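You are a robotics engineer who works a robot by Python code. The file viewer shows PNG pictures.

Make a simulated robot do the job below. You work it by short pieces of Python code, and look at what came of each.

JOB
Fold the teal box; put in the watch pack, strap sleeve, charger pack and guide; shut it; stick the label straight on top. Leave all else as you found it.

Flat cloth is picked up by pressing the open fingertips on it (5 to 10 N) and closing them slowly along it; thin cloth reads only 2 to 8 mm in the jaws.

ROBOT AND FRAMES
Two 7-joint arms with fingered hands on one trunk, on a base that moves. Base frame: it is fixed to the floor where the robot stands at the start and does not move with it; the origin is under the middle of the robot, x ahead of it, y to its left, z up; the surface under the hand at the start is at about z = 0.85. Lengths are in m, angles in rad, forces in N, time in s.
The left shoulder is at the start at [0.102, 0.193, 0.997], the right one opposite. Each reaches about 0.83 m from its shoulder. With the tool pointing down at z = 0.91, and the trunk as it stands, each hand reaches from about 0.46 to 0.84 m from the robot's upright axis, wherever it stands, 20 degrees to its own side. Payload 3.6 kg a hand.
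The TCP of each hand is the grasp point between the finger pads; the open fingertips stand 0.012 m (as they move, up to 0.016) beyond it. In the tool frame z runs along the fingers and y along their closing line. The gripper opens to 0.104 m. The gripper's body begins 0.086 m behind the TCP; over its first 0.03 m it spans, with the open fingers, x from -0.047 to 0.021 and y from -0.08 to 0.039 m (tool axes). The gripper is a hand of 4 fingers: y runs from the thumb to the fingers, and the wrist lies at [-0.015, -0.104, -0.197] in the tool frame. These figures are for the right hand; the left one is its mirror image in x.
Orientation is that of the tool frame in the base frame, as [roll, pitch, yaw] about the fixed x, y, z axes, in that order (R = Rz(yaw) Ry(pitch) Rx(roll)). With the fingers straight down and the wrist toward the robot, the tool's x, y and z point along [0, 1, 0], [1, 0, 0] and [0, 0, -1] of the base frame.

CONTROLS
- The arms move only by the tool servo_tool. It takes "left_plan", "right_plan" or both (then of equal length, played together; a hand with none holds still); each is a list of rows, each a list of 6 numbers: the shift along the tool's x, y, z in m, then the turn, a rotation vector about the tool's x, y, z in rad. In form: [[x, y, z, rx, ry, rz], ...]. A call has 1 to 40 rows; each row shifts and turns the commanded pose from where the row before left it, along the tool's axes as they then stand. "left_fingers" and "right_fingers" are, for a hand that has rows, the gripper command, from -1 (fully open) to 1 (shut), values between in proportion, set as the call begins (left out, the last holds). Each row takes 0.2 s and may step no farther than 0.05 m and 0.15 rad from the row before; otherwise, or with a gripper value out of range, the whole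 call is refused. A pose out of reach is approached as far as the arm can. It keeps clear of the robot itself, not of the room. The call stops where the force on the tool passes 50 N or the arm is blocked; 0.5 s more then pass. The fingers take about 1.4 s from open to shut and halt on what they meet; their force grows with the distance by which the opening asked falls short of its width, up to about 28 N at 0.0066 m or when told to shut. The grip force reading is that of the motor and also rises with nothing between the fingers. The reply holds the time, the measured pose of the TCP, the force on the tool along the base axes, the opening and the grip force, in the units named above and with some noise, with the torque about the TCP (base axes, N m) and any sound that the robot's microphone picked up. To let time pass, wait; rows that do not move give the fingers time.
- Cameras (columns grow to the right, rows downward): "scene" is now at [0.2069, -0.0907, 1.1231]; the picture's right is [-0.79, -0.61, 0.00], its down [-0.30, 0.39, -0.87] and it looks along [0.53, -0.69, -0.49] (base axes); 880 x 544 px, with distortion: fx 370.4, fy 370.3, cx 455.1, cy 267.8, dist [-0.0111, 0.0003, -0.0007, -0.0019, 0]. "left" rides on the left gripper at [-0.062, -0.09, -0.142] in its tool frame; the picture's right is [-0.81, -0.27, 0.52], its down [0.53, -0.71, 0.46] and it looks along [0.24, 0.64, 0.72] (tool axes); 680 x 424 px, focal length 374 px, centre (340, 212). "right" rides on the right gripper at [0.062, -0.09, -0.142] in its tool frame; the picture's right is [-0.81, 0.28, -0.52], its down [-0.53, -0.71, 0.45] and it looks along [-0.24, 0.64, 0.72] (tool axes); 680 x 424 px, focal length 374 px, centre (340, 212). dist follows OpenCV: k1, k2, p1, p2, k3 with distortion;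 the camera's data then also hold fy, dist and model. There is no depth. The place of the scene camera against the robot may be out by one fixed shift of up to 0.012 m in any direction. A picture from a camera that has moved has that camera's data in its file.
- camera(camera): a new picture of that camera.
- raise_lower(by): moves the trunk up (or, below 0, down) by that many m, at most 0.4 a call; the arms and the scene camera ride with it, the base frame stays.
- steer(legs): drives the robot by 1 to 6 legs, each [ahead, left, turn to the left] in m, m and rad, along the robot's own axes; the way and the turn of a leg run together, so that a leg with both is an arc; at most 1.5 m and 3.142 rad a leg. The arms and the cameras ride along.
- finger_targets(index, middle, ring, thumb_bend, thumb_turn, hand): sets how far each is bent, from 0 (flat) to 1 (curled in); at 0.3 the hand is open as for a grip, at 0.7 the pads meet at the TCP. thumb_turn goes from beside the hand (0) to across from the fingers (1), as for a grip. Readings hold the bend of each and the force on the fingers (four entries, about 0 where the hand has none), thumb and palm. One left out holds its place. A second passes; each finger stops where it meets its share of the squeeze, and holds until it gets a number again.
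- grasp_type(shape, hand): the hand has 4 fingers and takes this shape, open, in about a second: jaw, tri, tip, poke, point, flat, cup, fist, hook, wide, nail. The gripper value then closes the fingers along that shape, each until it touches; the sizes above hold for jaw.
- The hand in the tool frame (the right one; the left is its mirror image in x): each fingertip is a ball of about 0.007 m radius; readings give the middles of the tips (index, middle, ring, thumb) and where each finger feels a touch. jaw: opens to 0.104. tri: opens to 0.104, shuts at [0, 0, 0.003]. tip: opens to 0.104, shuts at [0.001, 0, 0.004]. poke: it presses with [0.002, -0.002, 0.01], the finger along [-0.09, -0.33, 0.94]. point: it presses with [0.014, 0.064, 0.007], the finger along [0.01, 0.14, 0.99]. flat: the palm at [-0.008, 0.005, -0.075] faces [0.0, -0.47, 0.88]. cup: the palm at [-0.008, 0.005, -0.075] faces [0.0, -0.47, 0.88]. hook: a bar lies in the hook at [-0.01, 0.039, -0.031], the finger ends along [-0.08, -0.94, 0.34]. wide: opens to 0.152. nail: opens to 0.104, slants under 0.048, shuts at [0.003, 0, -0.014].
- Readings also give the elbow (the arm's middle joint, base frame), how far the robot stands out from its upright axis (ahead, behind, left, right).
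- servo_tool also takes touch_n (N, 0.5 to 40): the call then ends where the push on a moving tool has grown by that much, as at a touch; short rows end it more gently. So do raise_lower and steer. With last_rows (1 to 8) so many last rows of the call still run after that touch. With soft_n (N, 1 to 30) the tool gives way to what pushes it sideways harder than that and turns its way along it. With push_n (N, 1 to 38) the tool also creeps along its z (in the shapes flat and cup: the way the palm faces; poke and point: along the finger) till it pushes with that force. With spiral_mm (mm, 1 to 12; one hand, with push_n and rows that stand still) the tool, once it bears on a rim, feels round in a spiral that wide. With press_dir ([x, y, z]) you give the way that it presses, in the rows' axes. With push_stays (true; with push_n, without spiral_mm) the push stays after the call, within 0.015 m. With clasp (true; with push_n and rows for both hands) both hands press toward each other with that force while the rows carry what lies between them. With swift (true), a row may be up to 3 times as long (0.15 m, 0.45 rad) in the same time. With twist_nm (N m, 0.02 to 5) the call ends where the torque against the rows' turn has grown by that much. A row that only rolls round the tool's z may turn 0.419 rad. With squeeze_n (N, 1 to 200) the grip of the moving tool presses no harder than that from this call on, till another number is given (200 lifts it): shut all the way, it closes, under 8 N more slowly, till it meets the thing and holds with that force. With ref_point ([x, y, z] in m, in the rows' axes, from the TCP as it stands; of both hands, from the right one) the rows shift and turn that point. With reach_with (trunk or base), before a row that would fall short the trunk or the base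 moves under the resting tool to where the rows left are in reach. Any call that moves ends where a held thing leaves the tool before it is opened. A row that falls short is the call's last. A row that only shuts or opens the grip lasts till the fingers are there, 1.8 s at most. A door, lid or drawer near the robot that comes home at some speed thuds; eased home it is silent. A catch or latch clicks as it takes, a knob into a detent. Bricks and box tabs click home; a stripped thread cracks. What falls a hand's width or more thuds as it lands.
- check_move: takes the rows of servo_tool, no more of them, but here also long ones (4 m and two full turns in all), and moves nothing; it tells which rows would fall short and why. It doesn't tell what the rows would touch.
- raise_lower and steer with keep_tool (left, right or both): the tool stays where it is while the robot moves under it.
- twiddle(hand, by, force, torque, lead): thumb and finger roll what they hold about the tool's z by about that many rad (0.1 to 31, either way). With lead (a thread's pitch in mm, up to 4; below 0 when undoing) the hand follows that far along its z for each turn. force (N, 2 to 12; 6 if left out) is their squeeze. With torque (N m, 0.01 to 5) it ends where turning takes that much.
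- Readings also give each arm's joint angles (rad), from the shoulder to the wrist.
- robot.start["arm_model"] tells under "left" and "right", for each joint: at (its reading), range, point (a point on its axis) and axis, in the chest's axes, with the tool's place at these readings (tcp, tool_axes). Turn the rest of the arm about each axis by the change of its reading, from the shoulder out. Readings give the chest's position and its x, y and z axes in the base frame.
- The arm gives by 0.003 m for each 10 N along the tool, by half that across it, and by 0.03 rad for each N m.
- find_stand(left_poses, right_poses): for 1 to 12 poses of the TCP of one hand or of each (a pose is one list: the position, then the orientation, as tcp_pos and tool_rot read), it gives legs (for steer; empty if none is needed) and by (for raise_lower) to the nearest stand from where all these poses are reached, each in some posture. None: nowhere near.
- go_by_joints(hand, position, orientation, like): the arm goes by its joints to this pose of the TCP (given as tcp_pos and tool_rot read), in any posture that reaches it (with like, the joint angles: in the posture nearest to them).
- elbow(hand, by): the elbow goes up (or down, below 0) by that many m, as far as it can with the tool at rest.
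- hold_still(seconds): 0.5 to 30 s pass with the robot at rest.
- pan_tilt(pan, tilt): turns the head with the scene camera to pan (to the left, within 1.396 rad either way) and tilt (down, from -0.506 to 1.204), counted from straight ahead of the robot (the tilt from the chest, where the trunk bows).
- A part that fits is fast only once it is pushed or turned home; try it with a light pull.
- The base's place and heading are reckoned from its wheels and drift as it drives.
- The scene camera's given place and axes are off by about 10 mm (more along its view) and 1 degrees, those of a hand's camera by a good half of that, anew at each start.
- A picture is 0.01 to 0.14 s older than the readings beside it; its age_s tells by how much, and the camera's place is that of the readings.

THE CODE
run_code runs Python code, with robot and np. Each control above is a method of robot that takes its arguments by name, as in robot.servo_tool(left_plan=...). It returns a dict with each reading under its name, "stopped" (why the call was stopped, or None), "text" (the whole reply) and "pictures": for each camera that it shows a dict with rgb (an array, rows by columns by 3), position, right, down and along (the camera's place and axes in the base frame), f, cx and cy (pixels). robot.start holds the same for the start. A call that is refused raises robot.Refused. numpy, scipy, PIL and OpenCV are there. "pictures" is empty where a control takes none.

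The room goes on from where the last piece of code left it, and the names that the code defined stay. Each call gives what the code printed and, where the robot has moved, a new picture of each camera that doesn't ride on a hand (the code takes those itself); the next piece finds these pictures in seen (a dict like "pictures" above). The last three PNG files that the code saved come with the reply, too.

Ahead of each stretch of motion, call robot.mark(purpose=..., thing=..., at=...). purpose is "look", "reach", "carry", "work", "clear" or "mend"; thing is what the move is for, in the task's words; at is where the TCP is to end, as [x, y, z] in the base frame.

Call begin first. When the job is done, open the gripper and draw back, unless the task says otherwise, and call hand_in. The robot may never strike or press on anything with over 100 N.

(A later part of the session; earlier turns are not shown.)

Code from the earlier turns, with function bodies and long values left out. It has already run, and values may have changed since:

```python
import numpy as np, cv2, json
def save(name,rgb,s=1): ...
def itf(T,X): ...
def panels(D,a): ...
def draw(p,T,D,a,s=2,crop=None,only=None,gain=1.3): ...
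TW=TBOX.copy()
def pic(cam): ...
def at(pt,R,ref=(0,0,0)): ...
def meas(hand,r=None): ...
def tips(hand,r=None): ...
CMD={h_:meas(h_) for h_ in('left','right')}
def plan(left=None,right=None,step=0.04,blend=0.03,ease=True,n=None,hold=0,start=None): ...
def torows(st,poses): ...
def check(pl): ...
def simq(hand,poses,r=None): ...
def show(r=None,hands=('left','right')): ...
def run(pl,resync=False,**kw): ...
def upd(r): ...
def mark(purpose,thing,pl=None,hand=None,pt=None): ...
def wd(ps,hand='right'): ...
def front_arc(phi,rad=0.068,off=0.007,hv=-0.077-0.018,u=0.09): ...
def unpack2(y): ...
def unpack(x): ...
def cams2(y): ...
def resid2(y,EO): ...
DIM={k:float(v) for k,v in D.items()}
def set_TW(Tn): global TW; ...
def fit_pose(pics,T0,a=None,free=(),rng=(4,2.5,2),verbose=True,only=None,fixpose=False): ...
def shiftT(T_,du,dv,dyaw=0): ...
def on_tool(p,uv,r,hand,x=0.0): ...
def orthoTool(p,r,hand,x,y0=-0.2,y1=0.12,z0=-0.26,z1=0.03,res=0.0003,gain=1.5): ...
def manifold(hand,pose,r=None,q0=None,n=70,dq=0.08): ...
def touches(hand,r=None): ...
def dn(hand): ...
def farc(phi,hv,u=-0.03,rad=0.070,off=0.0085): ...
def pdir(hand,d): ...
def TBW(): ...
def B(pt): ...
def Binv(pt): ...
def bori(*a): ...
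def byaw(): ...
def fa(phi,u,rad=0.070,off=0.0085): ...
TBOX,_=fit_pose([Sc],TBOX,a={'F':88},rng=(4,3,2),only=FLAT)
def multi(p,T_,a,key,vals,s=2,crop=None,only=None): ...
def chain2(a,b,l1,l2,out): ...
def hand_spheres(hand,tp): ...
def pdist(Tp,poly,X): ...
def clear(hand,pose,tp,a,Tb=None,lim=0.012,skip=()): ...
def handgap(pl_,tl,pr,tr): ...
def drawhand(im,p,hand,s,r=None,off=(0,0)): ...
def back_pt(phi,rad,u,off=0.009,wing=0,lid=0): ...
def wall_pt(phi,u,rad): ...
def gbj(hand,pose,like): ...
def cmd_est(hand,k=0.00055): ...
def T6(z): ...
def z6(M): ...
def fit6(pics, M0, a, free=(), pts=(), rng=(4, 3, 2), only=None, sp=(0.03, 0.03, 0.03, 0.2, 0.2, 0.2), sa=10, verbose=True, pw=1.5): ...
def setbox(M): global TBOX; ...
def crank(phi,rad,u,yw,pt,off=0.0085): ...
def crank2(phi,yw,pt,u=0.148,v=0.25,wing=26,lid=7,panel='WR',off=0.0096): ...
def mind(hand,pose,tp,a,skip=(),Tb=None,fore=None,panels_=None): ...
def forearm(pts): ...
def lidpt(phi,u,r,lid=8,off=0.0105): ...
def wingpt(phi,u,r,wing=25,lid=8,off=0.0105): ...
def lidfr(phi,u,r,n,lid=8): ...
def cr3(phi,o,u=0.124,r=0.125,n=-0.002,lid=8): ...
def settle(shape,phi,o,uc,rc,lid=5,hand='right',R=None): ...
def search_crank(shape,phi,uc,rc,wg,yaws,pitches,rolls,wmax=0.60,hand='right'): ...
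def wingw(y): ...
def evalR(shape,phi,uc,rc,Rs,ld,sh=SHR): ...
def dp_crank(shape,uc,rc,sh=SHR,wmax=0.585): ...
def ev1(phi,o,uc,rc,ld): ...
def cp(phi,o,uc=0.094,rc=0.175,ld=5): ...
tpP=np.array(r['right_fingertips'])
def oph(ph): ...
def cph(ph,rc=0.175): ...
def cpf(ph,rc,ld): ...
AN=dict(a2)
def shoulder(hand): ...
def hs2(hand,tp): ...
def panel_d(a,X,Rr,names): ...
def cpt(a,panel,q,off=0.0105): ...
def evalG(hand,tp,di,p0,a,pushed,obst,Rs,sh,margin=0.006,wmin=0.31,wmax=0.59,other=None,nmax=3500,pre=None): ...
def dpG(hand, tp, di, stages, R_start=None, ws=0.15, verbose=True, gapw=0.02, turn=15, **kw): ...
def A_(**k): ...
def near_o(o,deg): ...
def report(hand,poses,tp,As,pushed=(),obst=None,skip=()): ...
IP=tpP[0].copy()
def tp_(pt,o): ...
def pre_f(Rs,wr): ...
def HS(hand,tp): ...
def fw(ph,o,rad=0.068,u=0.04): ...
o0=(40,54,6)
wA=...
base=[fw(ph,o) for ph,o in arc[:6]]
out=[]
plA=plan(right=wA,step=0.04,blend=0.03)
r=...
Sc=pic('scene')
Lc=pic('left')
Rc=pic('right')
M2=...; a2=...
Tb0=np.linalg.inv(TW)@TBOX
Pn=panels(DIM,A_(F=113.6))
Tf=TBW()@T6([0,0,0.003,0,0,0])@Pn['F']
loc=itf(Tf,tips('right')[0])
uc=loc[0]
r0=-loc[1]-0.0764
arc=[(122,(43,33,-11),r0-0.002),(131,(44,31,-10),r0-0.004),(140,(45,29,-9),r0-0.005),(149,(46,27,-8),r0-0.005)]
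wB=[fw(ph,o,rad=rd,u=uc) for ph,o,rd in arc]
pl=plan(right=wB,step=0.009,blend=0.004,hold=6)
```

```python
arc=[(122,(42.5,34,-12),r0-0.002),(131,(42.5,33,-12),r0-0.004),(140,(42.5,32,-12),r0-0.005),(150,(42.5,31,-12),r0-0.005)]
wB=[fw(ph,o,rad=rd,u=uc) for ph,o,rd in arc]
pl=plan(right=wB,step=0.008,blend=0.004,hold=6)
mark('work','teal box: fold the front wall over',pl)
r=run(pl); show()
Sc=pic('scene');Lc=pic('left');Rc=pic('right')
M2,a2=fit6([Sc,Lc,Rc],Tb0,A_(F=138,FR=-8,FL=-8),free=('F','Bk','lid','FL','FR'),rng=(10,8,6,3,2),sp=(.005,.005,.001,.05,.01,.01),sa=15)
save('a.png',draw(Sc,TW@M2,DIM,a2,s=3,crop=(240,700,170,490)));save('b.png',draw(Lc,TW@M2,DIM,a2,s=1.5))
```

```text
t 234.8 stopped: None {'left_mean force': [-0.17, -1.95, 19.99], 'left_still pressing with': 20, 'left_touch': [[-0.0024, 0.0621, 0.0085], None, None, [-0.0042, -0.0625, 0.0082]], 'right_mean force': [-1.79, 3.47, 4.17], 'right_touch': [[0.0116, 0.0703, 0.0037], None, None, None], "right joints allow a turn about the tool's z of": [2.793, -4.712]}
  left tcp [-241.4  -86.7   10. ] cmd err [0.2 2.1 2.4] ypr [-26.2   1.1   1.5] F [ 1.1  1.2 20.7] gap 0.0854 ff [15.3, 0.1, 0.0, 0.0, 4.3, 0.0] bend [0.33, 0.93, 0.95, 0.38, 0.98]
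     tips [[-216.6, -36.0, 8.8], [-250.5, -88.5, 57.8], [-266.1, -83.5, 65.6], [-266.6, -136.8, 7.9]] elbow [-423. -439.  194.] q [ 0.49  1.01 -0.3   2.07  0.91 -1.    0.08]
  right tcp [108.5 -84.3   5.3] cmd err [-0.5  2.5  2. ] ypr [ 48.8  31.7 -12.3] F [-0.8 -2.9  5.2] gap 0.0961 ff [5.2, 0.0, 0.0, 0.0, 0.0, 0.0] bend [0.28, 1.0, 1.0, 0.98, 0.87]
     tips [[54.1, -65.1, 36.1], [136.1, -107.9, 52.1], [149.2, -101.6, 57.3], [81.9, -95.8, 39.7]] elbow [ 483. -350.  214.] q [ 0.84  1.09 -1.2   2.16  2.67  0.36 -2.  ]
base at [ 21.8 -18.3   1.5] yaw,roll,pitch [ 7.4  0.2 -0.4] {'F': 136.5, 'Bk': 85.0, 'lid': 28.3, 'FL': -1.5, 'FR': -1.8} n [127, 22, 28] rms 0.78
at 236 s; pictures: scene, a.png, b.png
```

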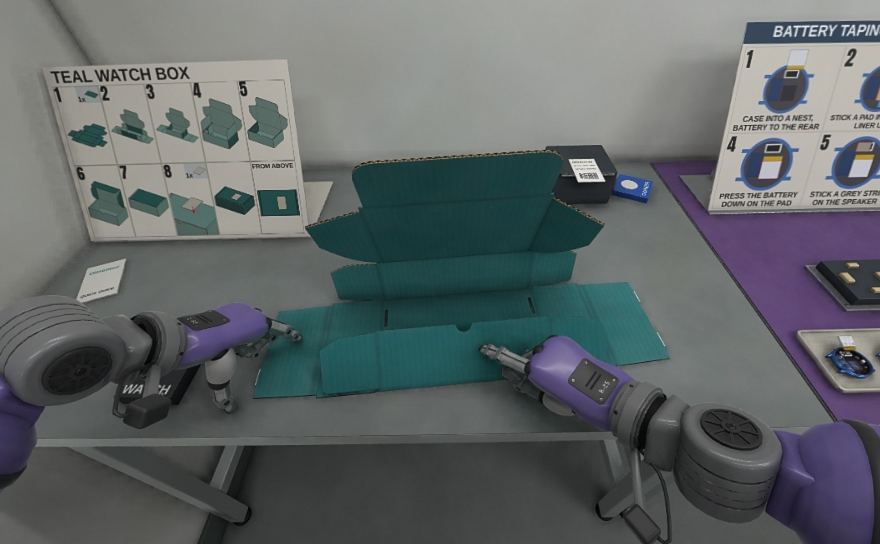

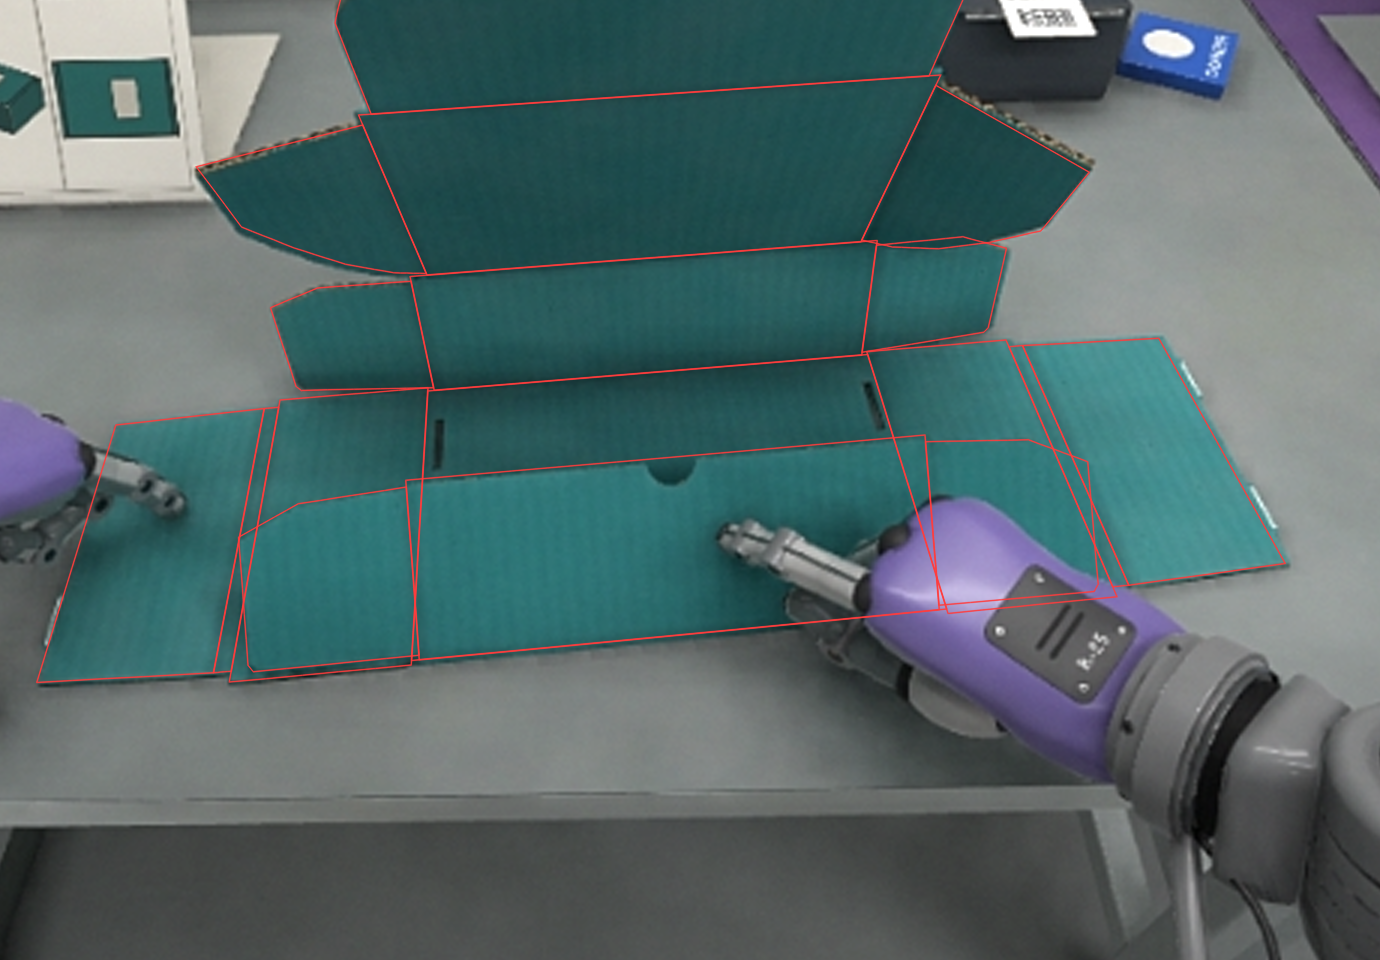

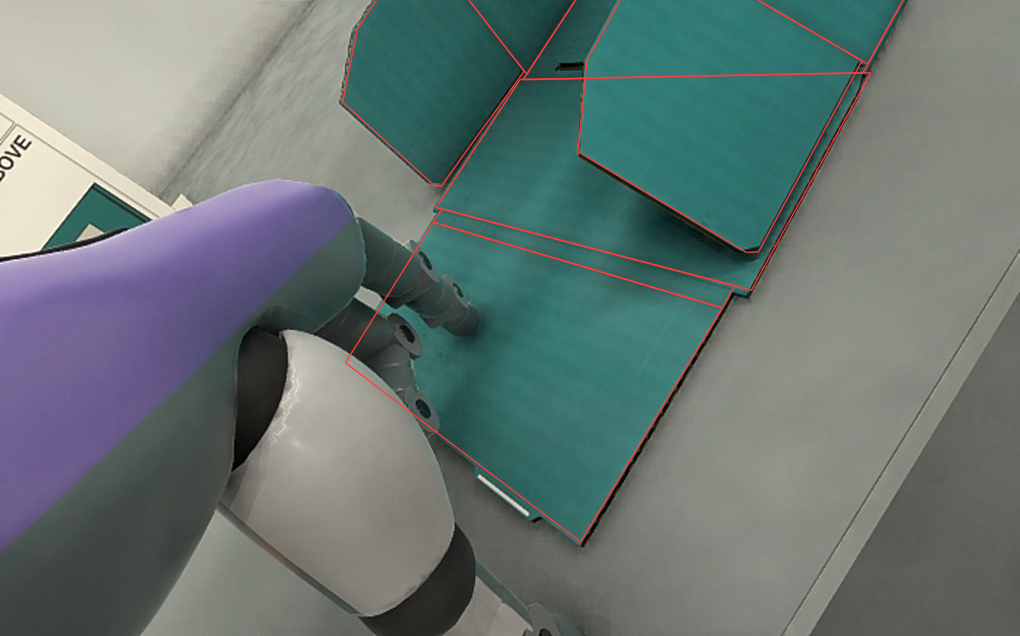

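```python
setbox(M2); Tb0=np.linalg.inv(TW)@TBOX
d=TBW()[:3,:3]@np.array([0,0.45,-0.89])
pl={'right':[CMD['right']]*12}
mark('work','teal box: fold the front wall over',pl)
r=run(pl,resync=True,push_n=15,press_dir=pdir('right',d)); show()
Sc=pic('scene');Lc=pic('left');Rc=pic('right')
M2,a2=fit6([Sc,Lc,Rc],Tb0,A_(F=143,FR=-8,FL=-8),free=('F','Bk','lid','FL','FR'),rng=(10,8,6,3,2),sp=(.005,.005,.001,.05,.01,.01),sa=15)
save('a.png',draw(Sc,TW@M2,DIM,a2,s=3,crop=(240,700,170,490)));save('b.png',draw(Lc,TW@M2,DIM,a2,s=1.5))
```

```text
t 239.2 stopped: None {'left_mean force': [0.56, -3.13, 18.96], 'left_still pressing with': 20, 'left_touch': [[-0.0015, 0.0623, 0.0076], None, None, [-0.0034, -0.0623, 0.008]], 'right_mean force': [-3.45, 4.97, 10.47], 'right_touch': [[0.011, 0.0683, 0.0036], None, None, None], "right joints allow a turn about the tool's z of": [2.967, -4.712]}
  left tcp [-241.   -85.     9.7] cmd err [0.6 3.9 2.1] ypr [-26.5   1.    1.5] F [ 0.5  2.5 19.2] gap 0.086 ff [14.4, 0.1, 0.0, 0.0, 4.6, 0.0] bend [0.32, 0.93, 0.95, 0.38, 0.98]
     tips [[-215.5, -33.4, 9.0], [-250.1, -86.6, 57.5], [-265.7, -81.5, 65.3], [-264.4, -134.7, 8.1]] elbow [-421. -440.  192.] q [ 0.49  1.01 -0.3   2.07  0.91 -1.    0.07]
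  right tcp [106.7 -81.3   0.9] cmd err [0. 0. 0.] ypr [ 48.9  32.8 -12.1] F [ 2.3 -4.9 11.9] gap 0.0001 ff [13.2, 0.0, 0.1, 0.1, 0.1, 0.0] bend [0.28, 1.0, 1.0, 0.98, 0.87]
     tips [[52.6, -62.2, 31.3], [135.1, -105.3, 47.0], [148.3, -98.9, 52.0], [80.8, -93.2, 35.6]] elbow [ 483. -354.  206.] q [ 0.81  1.07 -1.16  2.13  2.62  0.32 -1.97]
base at [ 22.5 -18.    1.6] yaw,roll,pitch [ 7.5  0.2 -0.3] {'F': 142.9, 'Bk': 85.1, 'lid': 28.1, 'FL': -11.2, 'FR': -2.5} n [131, 19, 28] rms 0.78
at 240 s; pictures: scene, a.png, b.png
```

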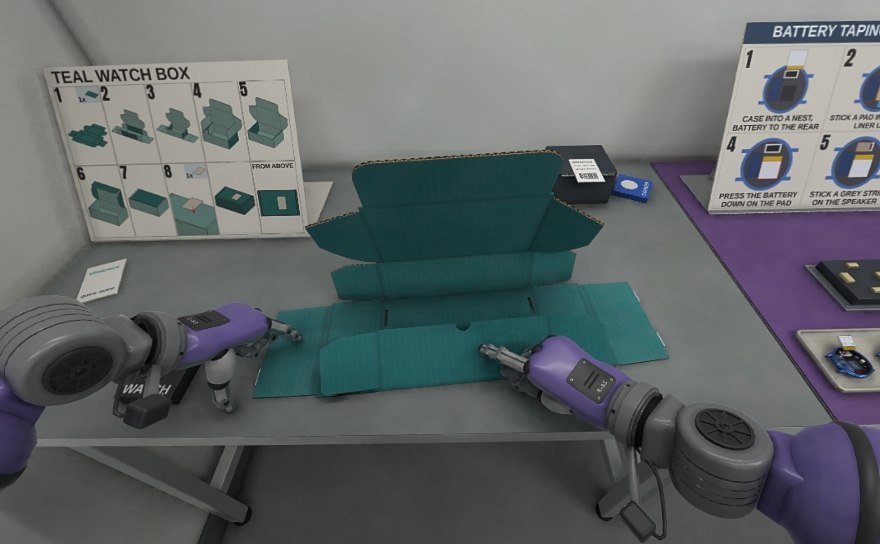

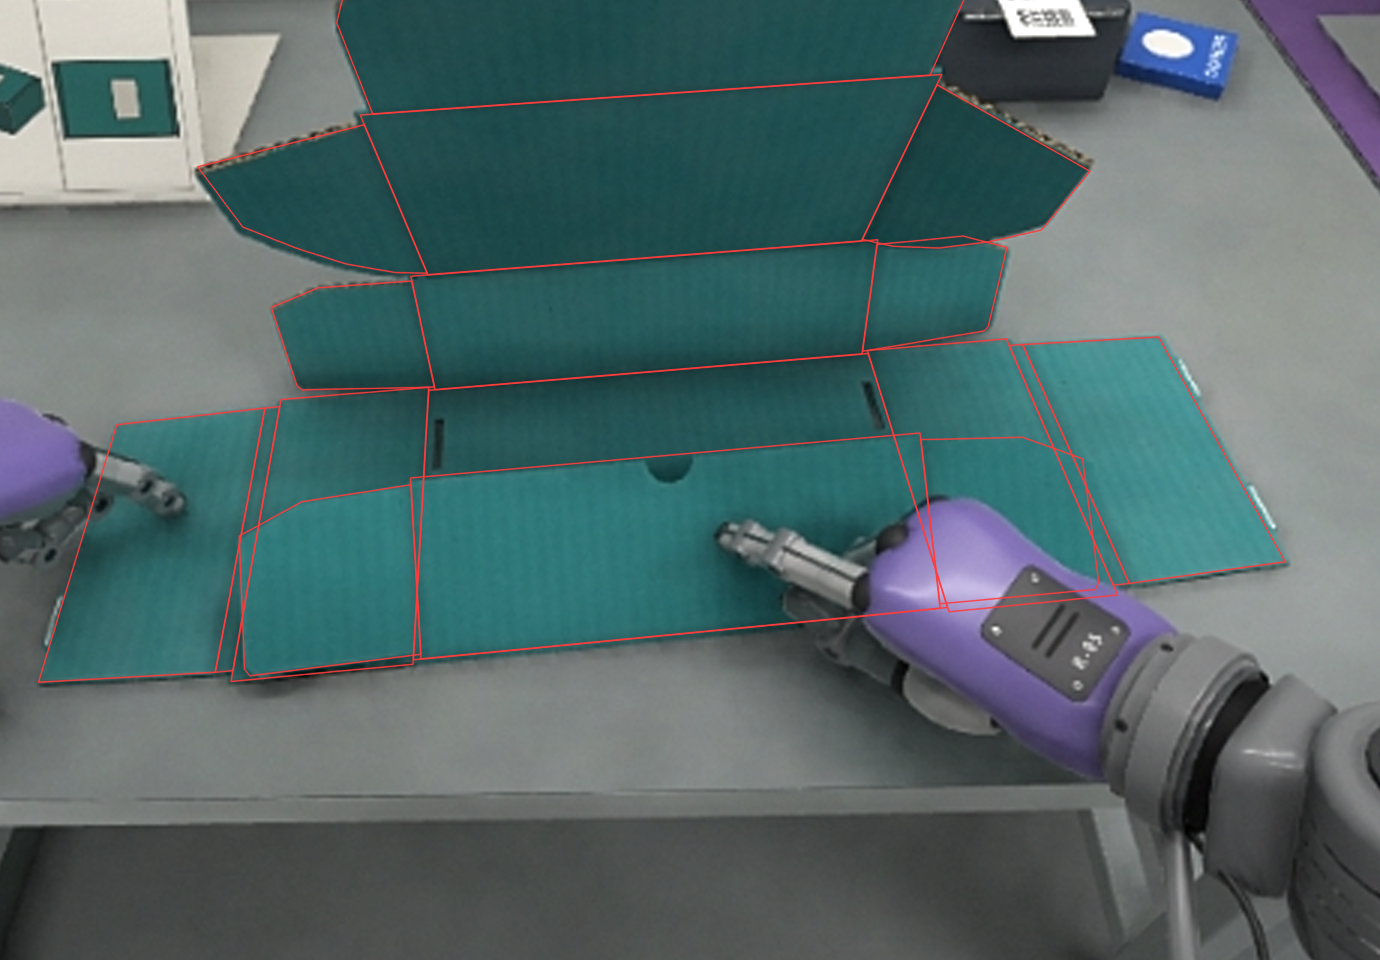

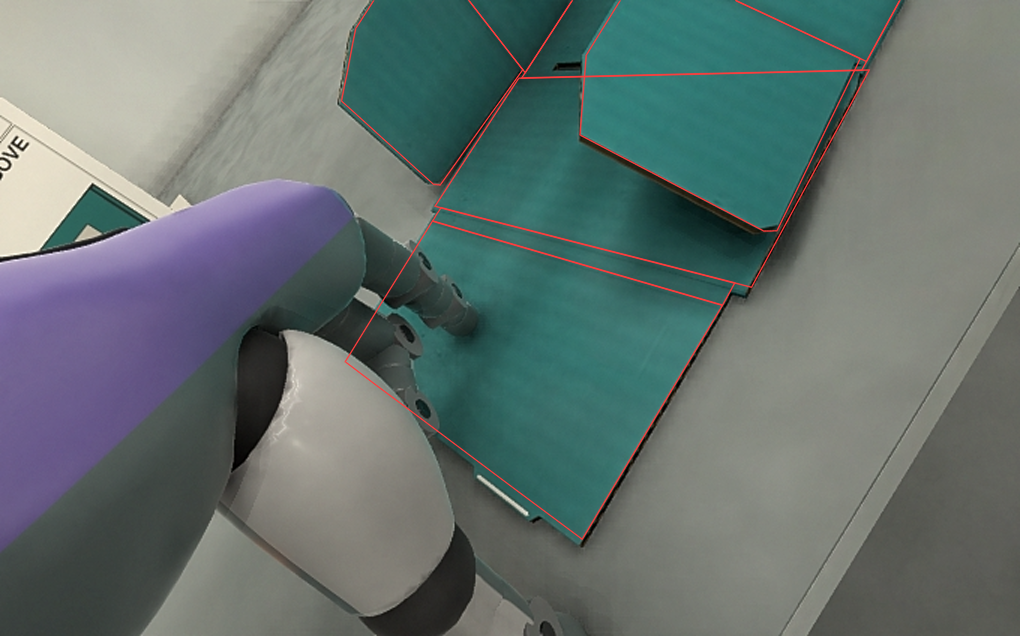

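```python
setbox(M2); Tb0=np.linalg.inv(TW)@TBOX
AN.update(F=82,Bk=85,lid=28,FL=-3,FR=-3)
def earpt(k,ang,wall,rad=0.060,h=0.024,off=0.0105,a=None):
    s=1 if k[1]=='R' else -1; sv=-1 if k[0]=='F' else 1
    a=dict(a or AN); a[k]=ang; a['F' if k[0]=='F' else 'Bk']=wall
    return cpt(a,k,(s*(0.115+rad),sv*(0.0764+h)),off),a
pre_e=lambda Rs,wr:(wr[:,2]>0.09)&(wr[:,0]>0.25)
st=[]
for ang,wl in ((-3,82),(25,88),(55,88),(90,84),(120,78),(150,75)):
    p_,a=earpt('FR',ang,wl); st.append((ang,p_,a,('FR',),('F','lid','WR','BR','Bk','SR')))
psFR=dpG('right',tpP,0,st,R_start=CMD['right'][1],pre=pre_e,gapw=0.014)
AN2=A_(FR=85); st=[]
for ang,wl in ((-6,85),(25,90),(55,90),(90,86),(120,80),(150,76)):
    p_,a=earpt('BR',ang,wl,a=AN2); st.append((ang,p_,a,('BR',),('F','FR','lid','WR','Bk','SR')))
psBR=dpG('right',tpP,0,st,R_start=psFR[-1][1],pre=pre_e,gapw=0.014)
```

```text
cost 1.0
   -3 194 [ 76.4  26.6 -19.3] {'gap': 0.014, 'w': 0.431, 'bend': 55.768, 'wz': 0.13} [ 0.5  1.3 -0.7  1.7  2.6 -0.7 -2.1] 0.0
   25 563 [ 80.8  23.6 -17.7] {'gap': 0.02, 'w': 0.456, 'bend': 61.812, 'wz': 0.144} [ 0.8  1.2 -0.8  1.6  2.4 -0.8 -1.9] 0.0
   55 746 [ 80.8  23.6 -17.7] {'gap': 0.021, 'w': 0.467, 'bend': 60.464, 'wz': 0.145} [ 0.9  1.1 -0.8  1.6  2.3 -0.8 -1.8] 0.0
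   90 655 [ 86.4  24.1 -13.1] {'gap': 0.022, 'w': 0.491, 'bend': 66.523, 'wz': 0.148} [ 1.   1.  -0.9  1.4  2.2 -1.  -1.7] 0.0
   120 436 [ 88.7  23.1 -11.5] {'gap': 0.02, 'w': 0.479, 'bend': 66.681, 'wz': 0.157} [ 1.1  0.9 -0.9  1.5  2.2 -1.  -1.6] 0.0
   150 176 [ 89.3  22.  -11.2] {'gap': 0.011, 'w': 0.454, 'bend': 64.357, 'wz': 0.16} [ 1.1  1.  -1.   1.6  2.1 -0.9 -1.5] 0.0
cost 11.2
   -6 10 [ 31.9 -13.7  32.4] {'gap': 0.006, 'w': 0.566, 'bend': 89.03, 'wz': 0.206} [ 2.   0.7 -2.3  0.9  2.9 -1.  -0.7] 0.0
   25 213 [39.2  6.1 30.7] {'gap': 0.013, 'w': 0.509, 'bend': 72.164, 'wz': 0.166} [ 1.9  1.  -2.1  1.3  2.9 -0.6 -1. ] 0.0
   55 537 [45.   8.  30.4] {'gap': 0.02, 'w': 0.497, 'bend': 73.219, 'wz': 0.161} [ 1.8  1.  -2.   1.4  2.8 -0.6 -1. ] 0.0
   90 501 [58.7 15.4 26.2] {'gap': 0.026, 'w': 0.5, 'bend': 73.086, 'wz': 0.15} [ 1.7  1.  -1.9  1.4  2.9 -0.7 -1.3] 0.0
   120 77 [72.1 23.  23.9] {'gap': 0.01, 'w': 0.532, 'bend': 76.698, 'wz': 0.132} [ 1.6  0.8 -1.7  1.2  2.8 -0.9 -1.4] 0.0
   150 60 [73.9 28.9 20.1] {'gap': 0.011, 'w': 0.542, 'bend': 71.352, 'wz': 0.113} [ 1.5  0.8 -1.6  1.1  2.9 -0.9 -1.5] 0.0
at 240 s; pictures: none, as the robot has not moved
```

```python
def lead(hand,ps,tp,a,key,lo,hi,names):
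    # smallest angle of `key` in [lo,hi] from which on the named panels are clear of the hand
    best=hi
    for v in np.arange(hi,lo-0.1,-1.0):
        aa=dict(a); aa[key]=v
        if mind(hand,ps,tp,aa,panels_=names,skip=())[0]<-0.3 and mind(hand,ps,tp,aa,panels_=names)[1].split(':')[1] in names: break
        best=v
    return best
cE=cmd_est('right'); print(cE[0],CMD['right'][0])
def ear(k,ang,wl,o,rad=0.060,h=0.024,a=None): return at(earpt(k,ang,wl,rad,h,a=a)[0],bori(*o),IP)
w1=[fw(120,(45,31,-12),0.042,0.035),fw(95,(52,30,-13),0.042,0.06),fw(66,(64,28,-15),0.038,0.11),ear('FR',-14,78,(74,26,-17))]
eF=[(-3,82,(75,26,-17)),(12,86,(77,25,-17)),(28,89,(79,24,-17)),(45,89,(80,24,-17)),(62,88,(82,24,-16)),(80,86,(84,24,-15)),(98,83,(86,24,-13)),(116,80,(88,23,-12)),(134,77,(89,22,-11)),(151,75,(89,22,-11))]
w2=[ear('FR',an,wl,o) for an,wl,o in eF]
pl1=plan(right=w1,step=0.03,blend=0.015,start={'right':cE})
for ps in pl1['right']:
    f=lead('right',ps,tpP,A_(),'F',82,146,('F','FR')); print(f,(Binv(ps[0]+ps[1]@IP)*1000).round(),mind('right',ps,tpP,A_(F=f),panels_=('F','FR','SR','WR')),mind('right',ps,tpP,A_(F=f),panels_=('F','FR','SR','WR'),skip=('index_tip',)))
report('right',pl1['right'][::2]+w2,tpP,[A_(F=140)]*len(pl1['right'][::2])+[A_(F=wl,FR=an) for an,wl,o in eF],pushed=('FR',),obst=('F','lid','WR','BR','Bk','SR'))
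pl=plan(right=w1+w2,step=0.03,blend=0.008); check(pl)
```

```text
[ 0.1055 -0.0782 -0.0049] [ 0.1067 -0.0813  0.0009]
146 [ 28. -50.  31.] (np.float64(-2.1), 'index_tip:F') (np.float64(14.7), 'thumb:table')
122.0 [ 35. -64.  43.] (np.float64(-0.0), 'index_tip:F') (np.float64(27.7), 'ring:F')
102.0 [ 53. -78.  45.] (np.float64(-0.3), 'index_tip:F') (np.float64(20.1), 'ring:FR')
89.0 [ 72. -88.  43.] (np.float64(0.1), 'index_tip:F') (np.float64(9.5), 'ring:FR')
82.0 [ 93. -95.  38.] (np.float64(1.9), 'ring:FR') (np.float64(1.9), 'ring:FR')
82.0 [ 116. -102.   32.] (np.float64(3.9), 'ring:FR') (np.float64(3.9), 'ring:FR')
82.0 [ 143. -104.   27.] (np.float64(11.7), 'index_tip:FR') (np.float64(15.7), 'thumb:table')
82.0 [ 162. -105.   23.] (np.float64(12.5), 'thumb:table') (np.float64(12.5), 'thumb:table')
82.0 [ 171. -106.   21.] (np.float64(11.1), 'thumb:table') (np.float64(11.1), 'thumb:table')
   [ 28. -50.  31.] [ 49.9  32.3 -12.1] (np.float64(14.7), 'thumb:table') (np.float64(-6.1), 'index_tip:F') [ 0.8  1.1 -1.2  2.1  2.6  0.3 -2. ] 0.0 [0.343]
   [ 53. -78.  45.] [ 57.5  30.3 -12.7] (np.float64(31.1), 'thumb:table') (np.float64(23.0), 'index_tip:F') [ 0.9  1.2 -1.2  2.2  2.7  0.1 -2. ] 0.0 [0.334]
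   [ 93. -95.  38.] [ 67.4  28.7 -14.4] (np.float64(24.8), 'thumb:table') (np.float64(24.8), 'thumb:table') [ 0.7  1.3 -1.   2.   2.6 -0.2 -2. ] 0.0 [0.366]
   [ 143. -104.   27.] [ 76.9  27.  -16.1] (np.float64(15.7), 'thumb:table') (np.float64(15.7), 'thumb:table') [ 0.7  1.3 -0.9  1.8  2.6 -0.6 -2.1] 0.0 [0.414]
   [ 171. -106.   21.] [ 81.5  26.  -17. ] (np.float64(11.1), 'thumb:table') (np.float64(11.1), 'thumb:table') [ 0.8  1.3 -0.9  1.7  2.6 -0.7 -2.1] 0.0 [0.441]
   [174. -93.  25.] [ 82.5  26.  -17. ] (np.float64(0.0), 'index_tip:FR') (np.float64(14.7), 'thumb:table') [ 0.8  1.3 -0.9  1.6  2.6 -0.8 -2.1] 0.0 [0.452]
   [176. -76.  27.] [ 84.5  25.  -17. ] (np.float64(-0.0), 'index_tip:FR') (np.float64(16.6), 'index_tip:SR') [ 0.9  1.2 -0.9  1.6  2.5 -0.9 -2. ] 0.0 [0.466]
   [173. -58.  27.] [ 86.5  24.  -17. ] (np.float64(-0.0), 'index_tip:FR') (np.float64(16.8), 'index_tip:SR') [ 1.   1.1 -0.9  1.5  2.4 -0.9 -2. ] 0.0 [0.48]
   [165. -42.  28.] [ 87.5  24.  -17. ] (np.float64(-0.0), 'index_tip:FR') (np.float64(17.1), 'index_tip:SR') [ 1.   1.1 -1.   1.4  2.4 -1.  -2. ] 0.0 [0.491]
   [152. -29.  29.] [ 89.5  24.  -16. ] (np.float64(-0.0), 'index_tip:FR') (np.float64(18.2), 'index_tip:SR') [ 1.1  1.  -1.   1.4  2.4 -1.  -1.9] 0.0 [0.502]
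   [136. -21.  31.] [ 91.5  24.  -15. ] (np.float64(-0.0), 'index_tip:FR') (np.float64(20.2), 'thumb:SR') [ 1.2  1.  -1.   1.3  2.3 -1.1 -1.9] 0.0 [0.508]
   [117. -19.  34.] [ 93.5  24.  -13. ] (np.float64(0.0), 'index_tip:FR') (np.float64(23.7), 'thumb:SR') [ 1.2  0.9 -1.   1.3  2.3 -1.1 -1.8] 0.0 [0.511]
   [ 98. -23.  37.] [ 95.5  23.  -12. ] (np.float64(-0.0), 'index_tip:FR') (np.float64(20.0), 'palm:WR') [ 1.2  0.9 -1.1  1.4  2.3 -1.1 -1.8] 0.0 [0.505]
   [ 81. -33.  38.] [ 96.5  22.  -11. ] (np.float64(0.0), 'index_tip:FR') (np.float64(26.5), 'palm:WR') [ 1.2  0.9 -1.1  1.4  2.2 -1.  -1.7] 0.0 [0.493]
   [ 68. -46.  36.] [ 96.5  22.  -11. ] (np.float64(0.0), 'index_tip:FR') (np.float64(24.6), 'thumb_tip:F') [ 1.2  0.9 -1.1  1.5  2.2 -1.  -1.7] 0.0 [0.478]
right 15 every row is in reach | right fingertips at the last pose, as now bent (base frame): [[0.367, -0.35, 0.877], [0.294, -0.398, 0.909], [0.295, -0.412, 0.916], [0.329, -0.358, 0.89]]
at 243 s; pictures: scene
```

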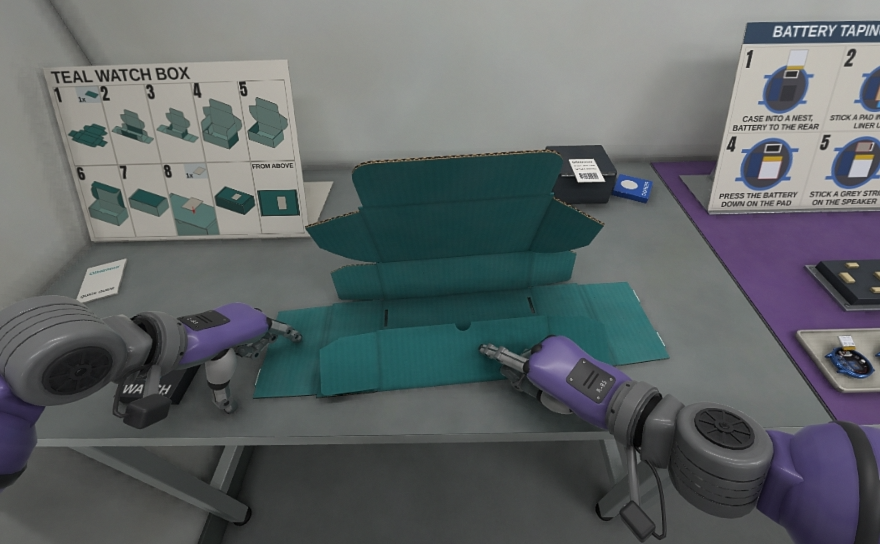

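```python
CMD['left']=meas('left')
mark('work','teal box: hold the blank down',pt=CMD['left'][0])
r=run({'left':[CMD['left']]*2},resync=True,push_n=27,press_dir=dn('left'),push_stays=True)
CMD['right']=cmd_est('right')
w1=[fw(118,(44,31,-12),0.042,0.035),fw(88,(49,30,-13),0.042,0.055),tp_([0.11,-0.117,0.034],(62,28,-15)),ear('FR',-16,78,(74,26,-17),h=0.027)]
pl=plan(right=w1,step=0.03,blend=0.015)
mark('reach','teal box: front right ear',pl)
r=run(pl,resync=True); show()
Sc=pic('scene');Lc=pic('left');Rc=pic('right')
M2,a2=fit6([Sc,Lc,Rc],Tb0,A_(F=84,FR=-3,FL=-3),free=('F','Bk','lid','FL','FR'),rng=(10,8,6,3,2),sp=(.005,.005,.001,.05,.01,.01),sa=15)
save('a.png',draw(Sc,TW@M2,DIM,a2,s=3,crop=(240,700,170,490)));save('b.png',draw(Lc,TW@M2,DIM,a2,s=1.5));save('c.png',draw(Rc,TW@M2,DIM,a2,s=1.5))
```

```text
t 246.2 stopped: None {'left_still pressing with': 27, 'left_touch': [[-0.0032, 0.061, 0.0076], None, None, [-0.0053, -0.0631, 0.0082]], "right joints allow a turn about the tool's z of": [1.571, -2.443]}
  left tcp [-241.8  -85.9    9.3] cmd err [-0.9 -1.2 -0.3] ypr [-26.4   1.3   1.6] F [-1.1  0.6 26.8] gap 0.0862 ff [18.7, 0.0, 0.0, 0.1, 8.2, 0.0] bend [0.33, 0.93, 0.95, 0.38, 0.97]
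     tips [[-216.9, -35.7, 7.6], [-251.0, -87.8, 57.1], [-266.6, -82.8, 64.9], [-267.0, -137.4, 7.0]] elbow [-423. -438.  195.] q [ 0.49  1.01 -0.3   2.07  0.91 -1.    0.07]
  right tcp [264.2 -93.    3.5] cmd err [0. 0. 0.] ypr [ 81.5  24.8 -16. ] F [ 0.2 -0.8  0. ] gap 0.0001 ff [0.0, 0.0, 0.0, 0.1, 0.0, 0.0] bend [0.29, 1.0, 1.0, 0.98, 0.87]
     tips [[204.2, -105.3, 24.9], [293.9, -101.3, 54.1], [301.1, -89.4, 60.8], [243.2, -118.0, 34.4]] elbow [ 517. -388.  263.] q [ 0.58  1.28 -0.66  1.73  2.48 -0.78 -2.  ]
base at [ 22.4 -16.9   0.5] yaw,roll,pitch [ 7.1  0.  -0. ] {'F': 83.6, 'Bk': 85.6, 'lid': 27.2, 'FL': -2.0, 'FR': -8.2} n [129, 10, 51] rms 0.79
at 247 s; pictures: scene, a.png, b.png, c.png
```

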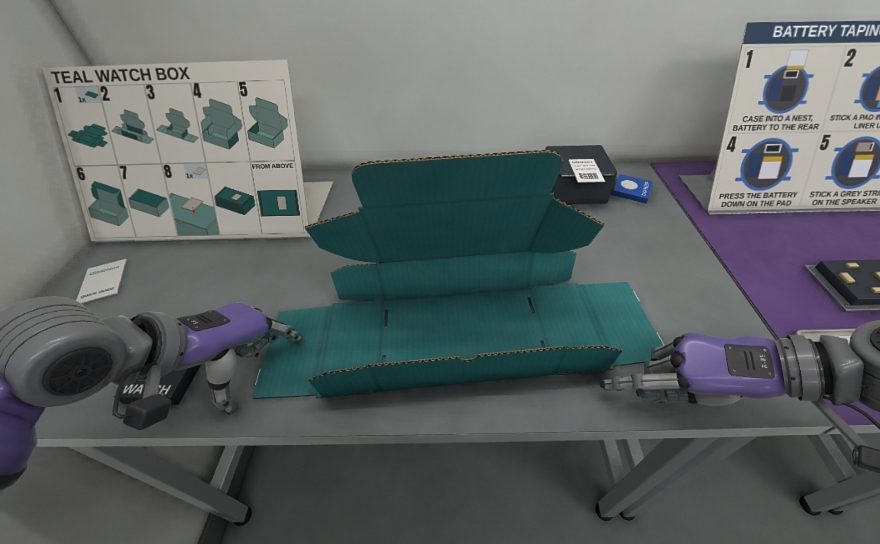

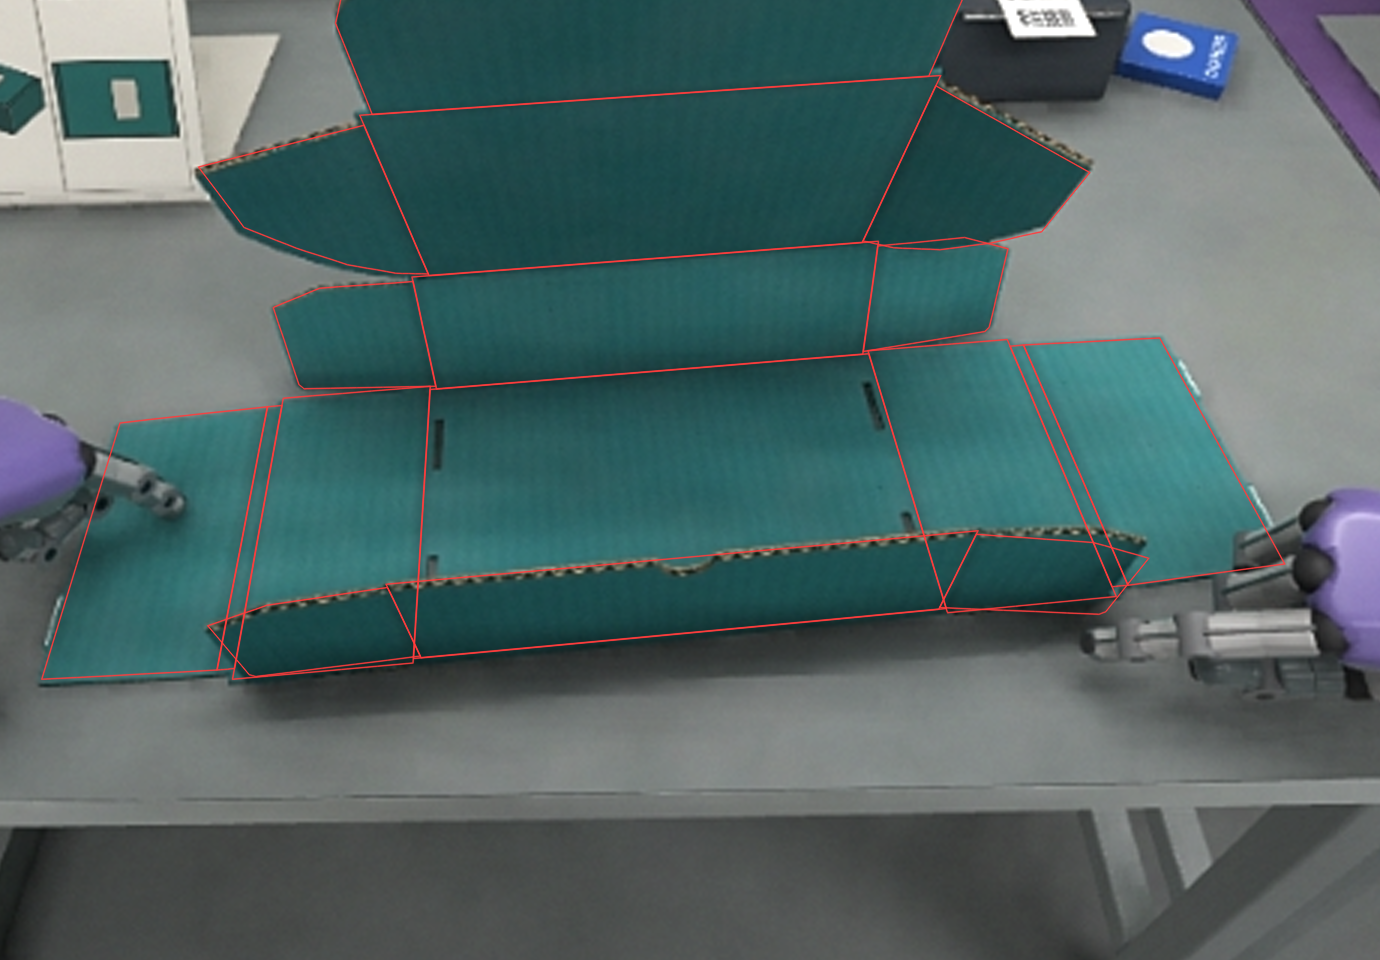

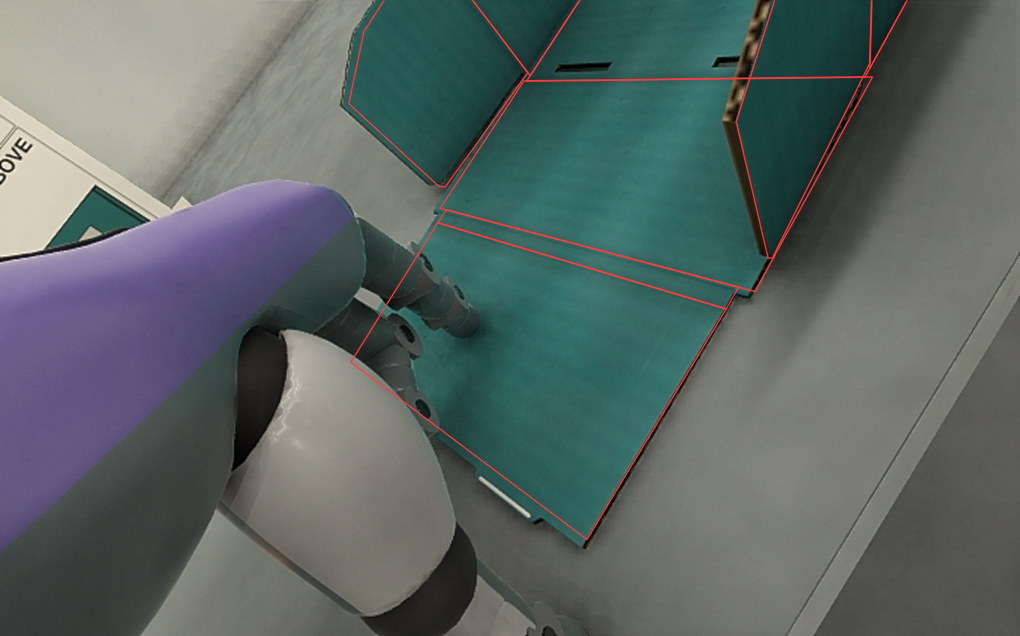

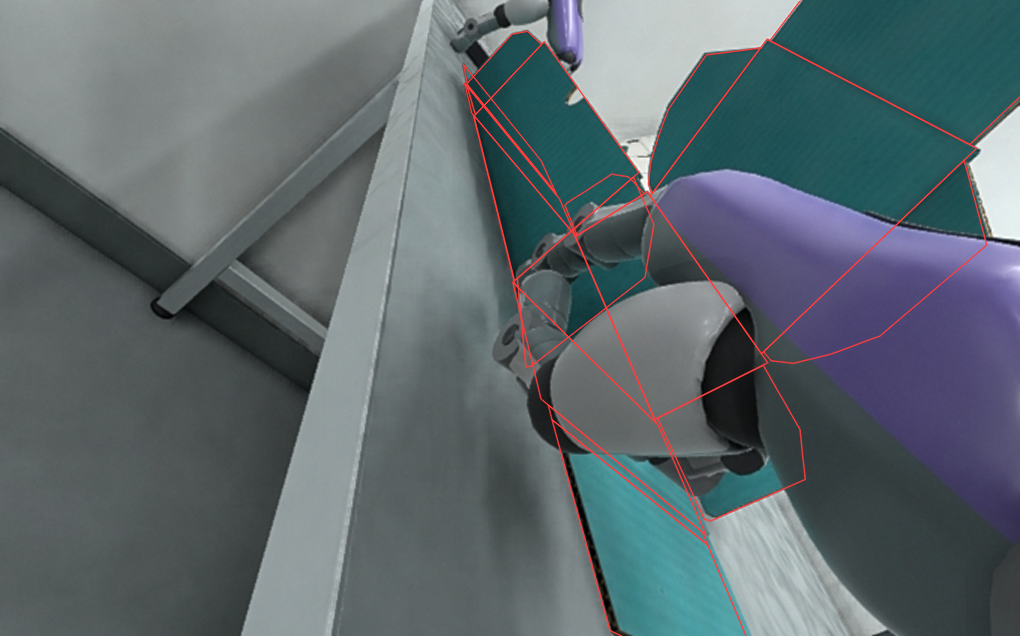

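```python
AN.update(F=84,Bk=85.5,FL=-2,FR=-2)
eF=[(-3,84,(75,26,-17)),(12,88,(77,25,-17)),(28,90,(79,24,-17)),(45,90,(80,24,-17)),(62,89,(82,24,-16)),(80,87,(84,24,-15)),(98,84,(86,24,-13)),(116,81,(88,23,-12)),(134,78,(89,22,-11)),(152,76,(89,22,-11))]
w2=[ear('FR',an,wl,o,h=np.interp(an,[0,90],[0.026,0.020])) for an,wl,o in eF]
pl=plan(right=w2,step=0.02,blend=0.006,hold=4); check(pl)
mark('work','teal box: fold the front right ear in',pl)
r=run(pl); show()
Sc=pic('scene');Lc=pic('left');Rc=pic('right')
M2,a2=fit6([Sc,Lc,Rc],Tb0,A_(F=78,FR=148,FL=-2),free=('F','Bk','lid','FL','FR'),rng=(10,8,6,3,2),sp=(.005,.005,.001,.05,.01,.01),sa=15)
save('a.png',draw(Sc,TW@M2,DIM,a2,s=3,crop=(240,700,170,490)));save('b.png',draw(Lc,TW@M2,DIM,a2,s=1.5));save('c.png',draw(Rc,TW@M2,DIM,a2,s=1.5))
```

```text
right 16 every row is in reach | right fingertips at the last pose, as now bent (base frame): [[0.368, -0.35, 0.881], [0.294, -0.397, 0.912], [0.294, -0.412, 0.919], [0.329, -0.358, 0.893]]
t 252.9 stopped: None {'left_mean force': [0.49, 0.7, 27.39], 'left_still pressing with': 27, 'left_touch': [[-0.0025, 0.06, 0.0077], None, None, [-0.0048, -0.0627, 0.0082]], 'right_mean force': [-0.27, -0.78, -0.18], 'right_touch': [[0.0189, 0.0687, 0.0046], None, None, None], "right joints allow a turn about the tool's z of": [0.698, -2.094]}
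  left tcp [-241.8  -85.9    9.3] cmd err [-0.9 -1.2 -0.3] ypr [-26.4   1.3   1.6] F [-0.9 -0.2 28.3] gap 0.0874 ff [18.7, 0.0, 0.0, 0.0, 8.9, 0.0] bend [0.32, 0.93, 0.95, 0.38, 0.97]
     tips [[-216.9, -35.7, 7.6], [-251.0, -87.8, 57.1], [-266.6, -82.8, 64.9], [-267.0, -137.4, 7.0]] elbow [-423. -438.  195.] q [ 0.49  1.01 -0.3   2.07  0.91 -1.    0.07]
  right tcp [150.1 -30.8  11.8] cmd err [-0.1  0.1  1. ] ypr [ 96.4  22.  -11.2] F [ 1.   0.4 -0.5] gap 0.0001 ff [0.5, 0.1, 0.1, 0.0, 0.1, 0.0] bend [0.28, 1.0, 1.0, 0.98, 0.87]
     tips [[93.4, -56.1, 32.9], [178.0, -27.5, 63.9], [181.8, -13.7, 69.8], [134.1, -57.7, 44.1]] elbow [ 438. -283.  206.] q [ 1.09  0.87 -0.9   1.5   2.07 -1.06 -1.62]
base at [ 22.1 -17.7   1.7] yaw,roll,pitch [ 7.2  0.  -0.7] {'F': 75.5, 'Bk': 85.5, 'lid': 28.0, 'FL': -1.4, 'FR': 149.7} n [126, 14, 36] rms 0.88
at 254 s; pictures: scene, a.png, b.png, c.png
```

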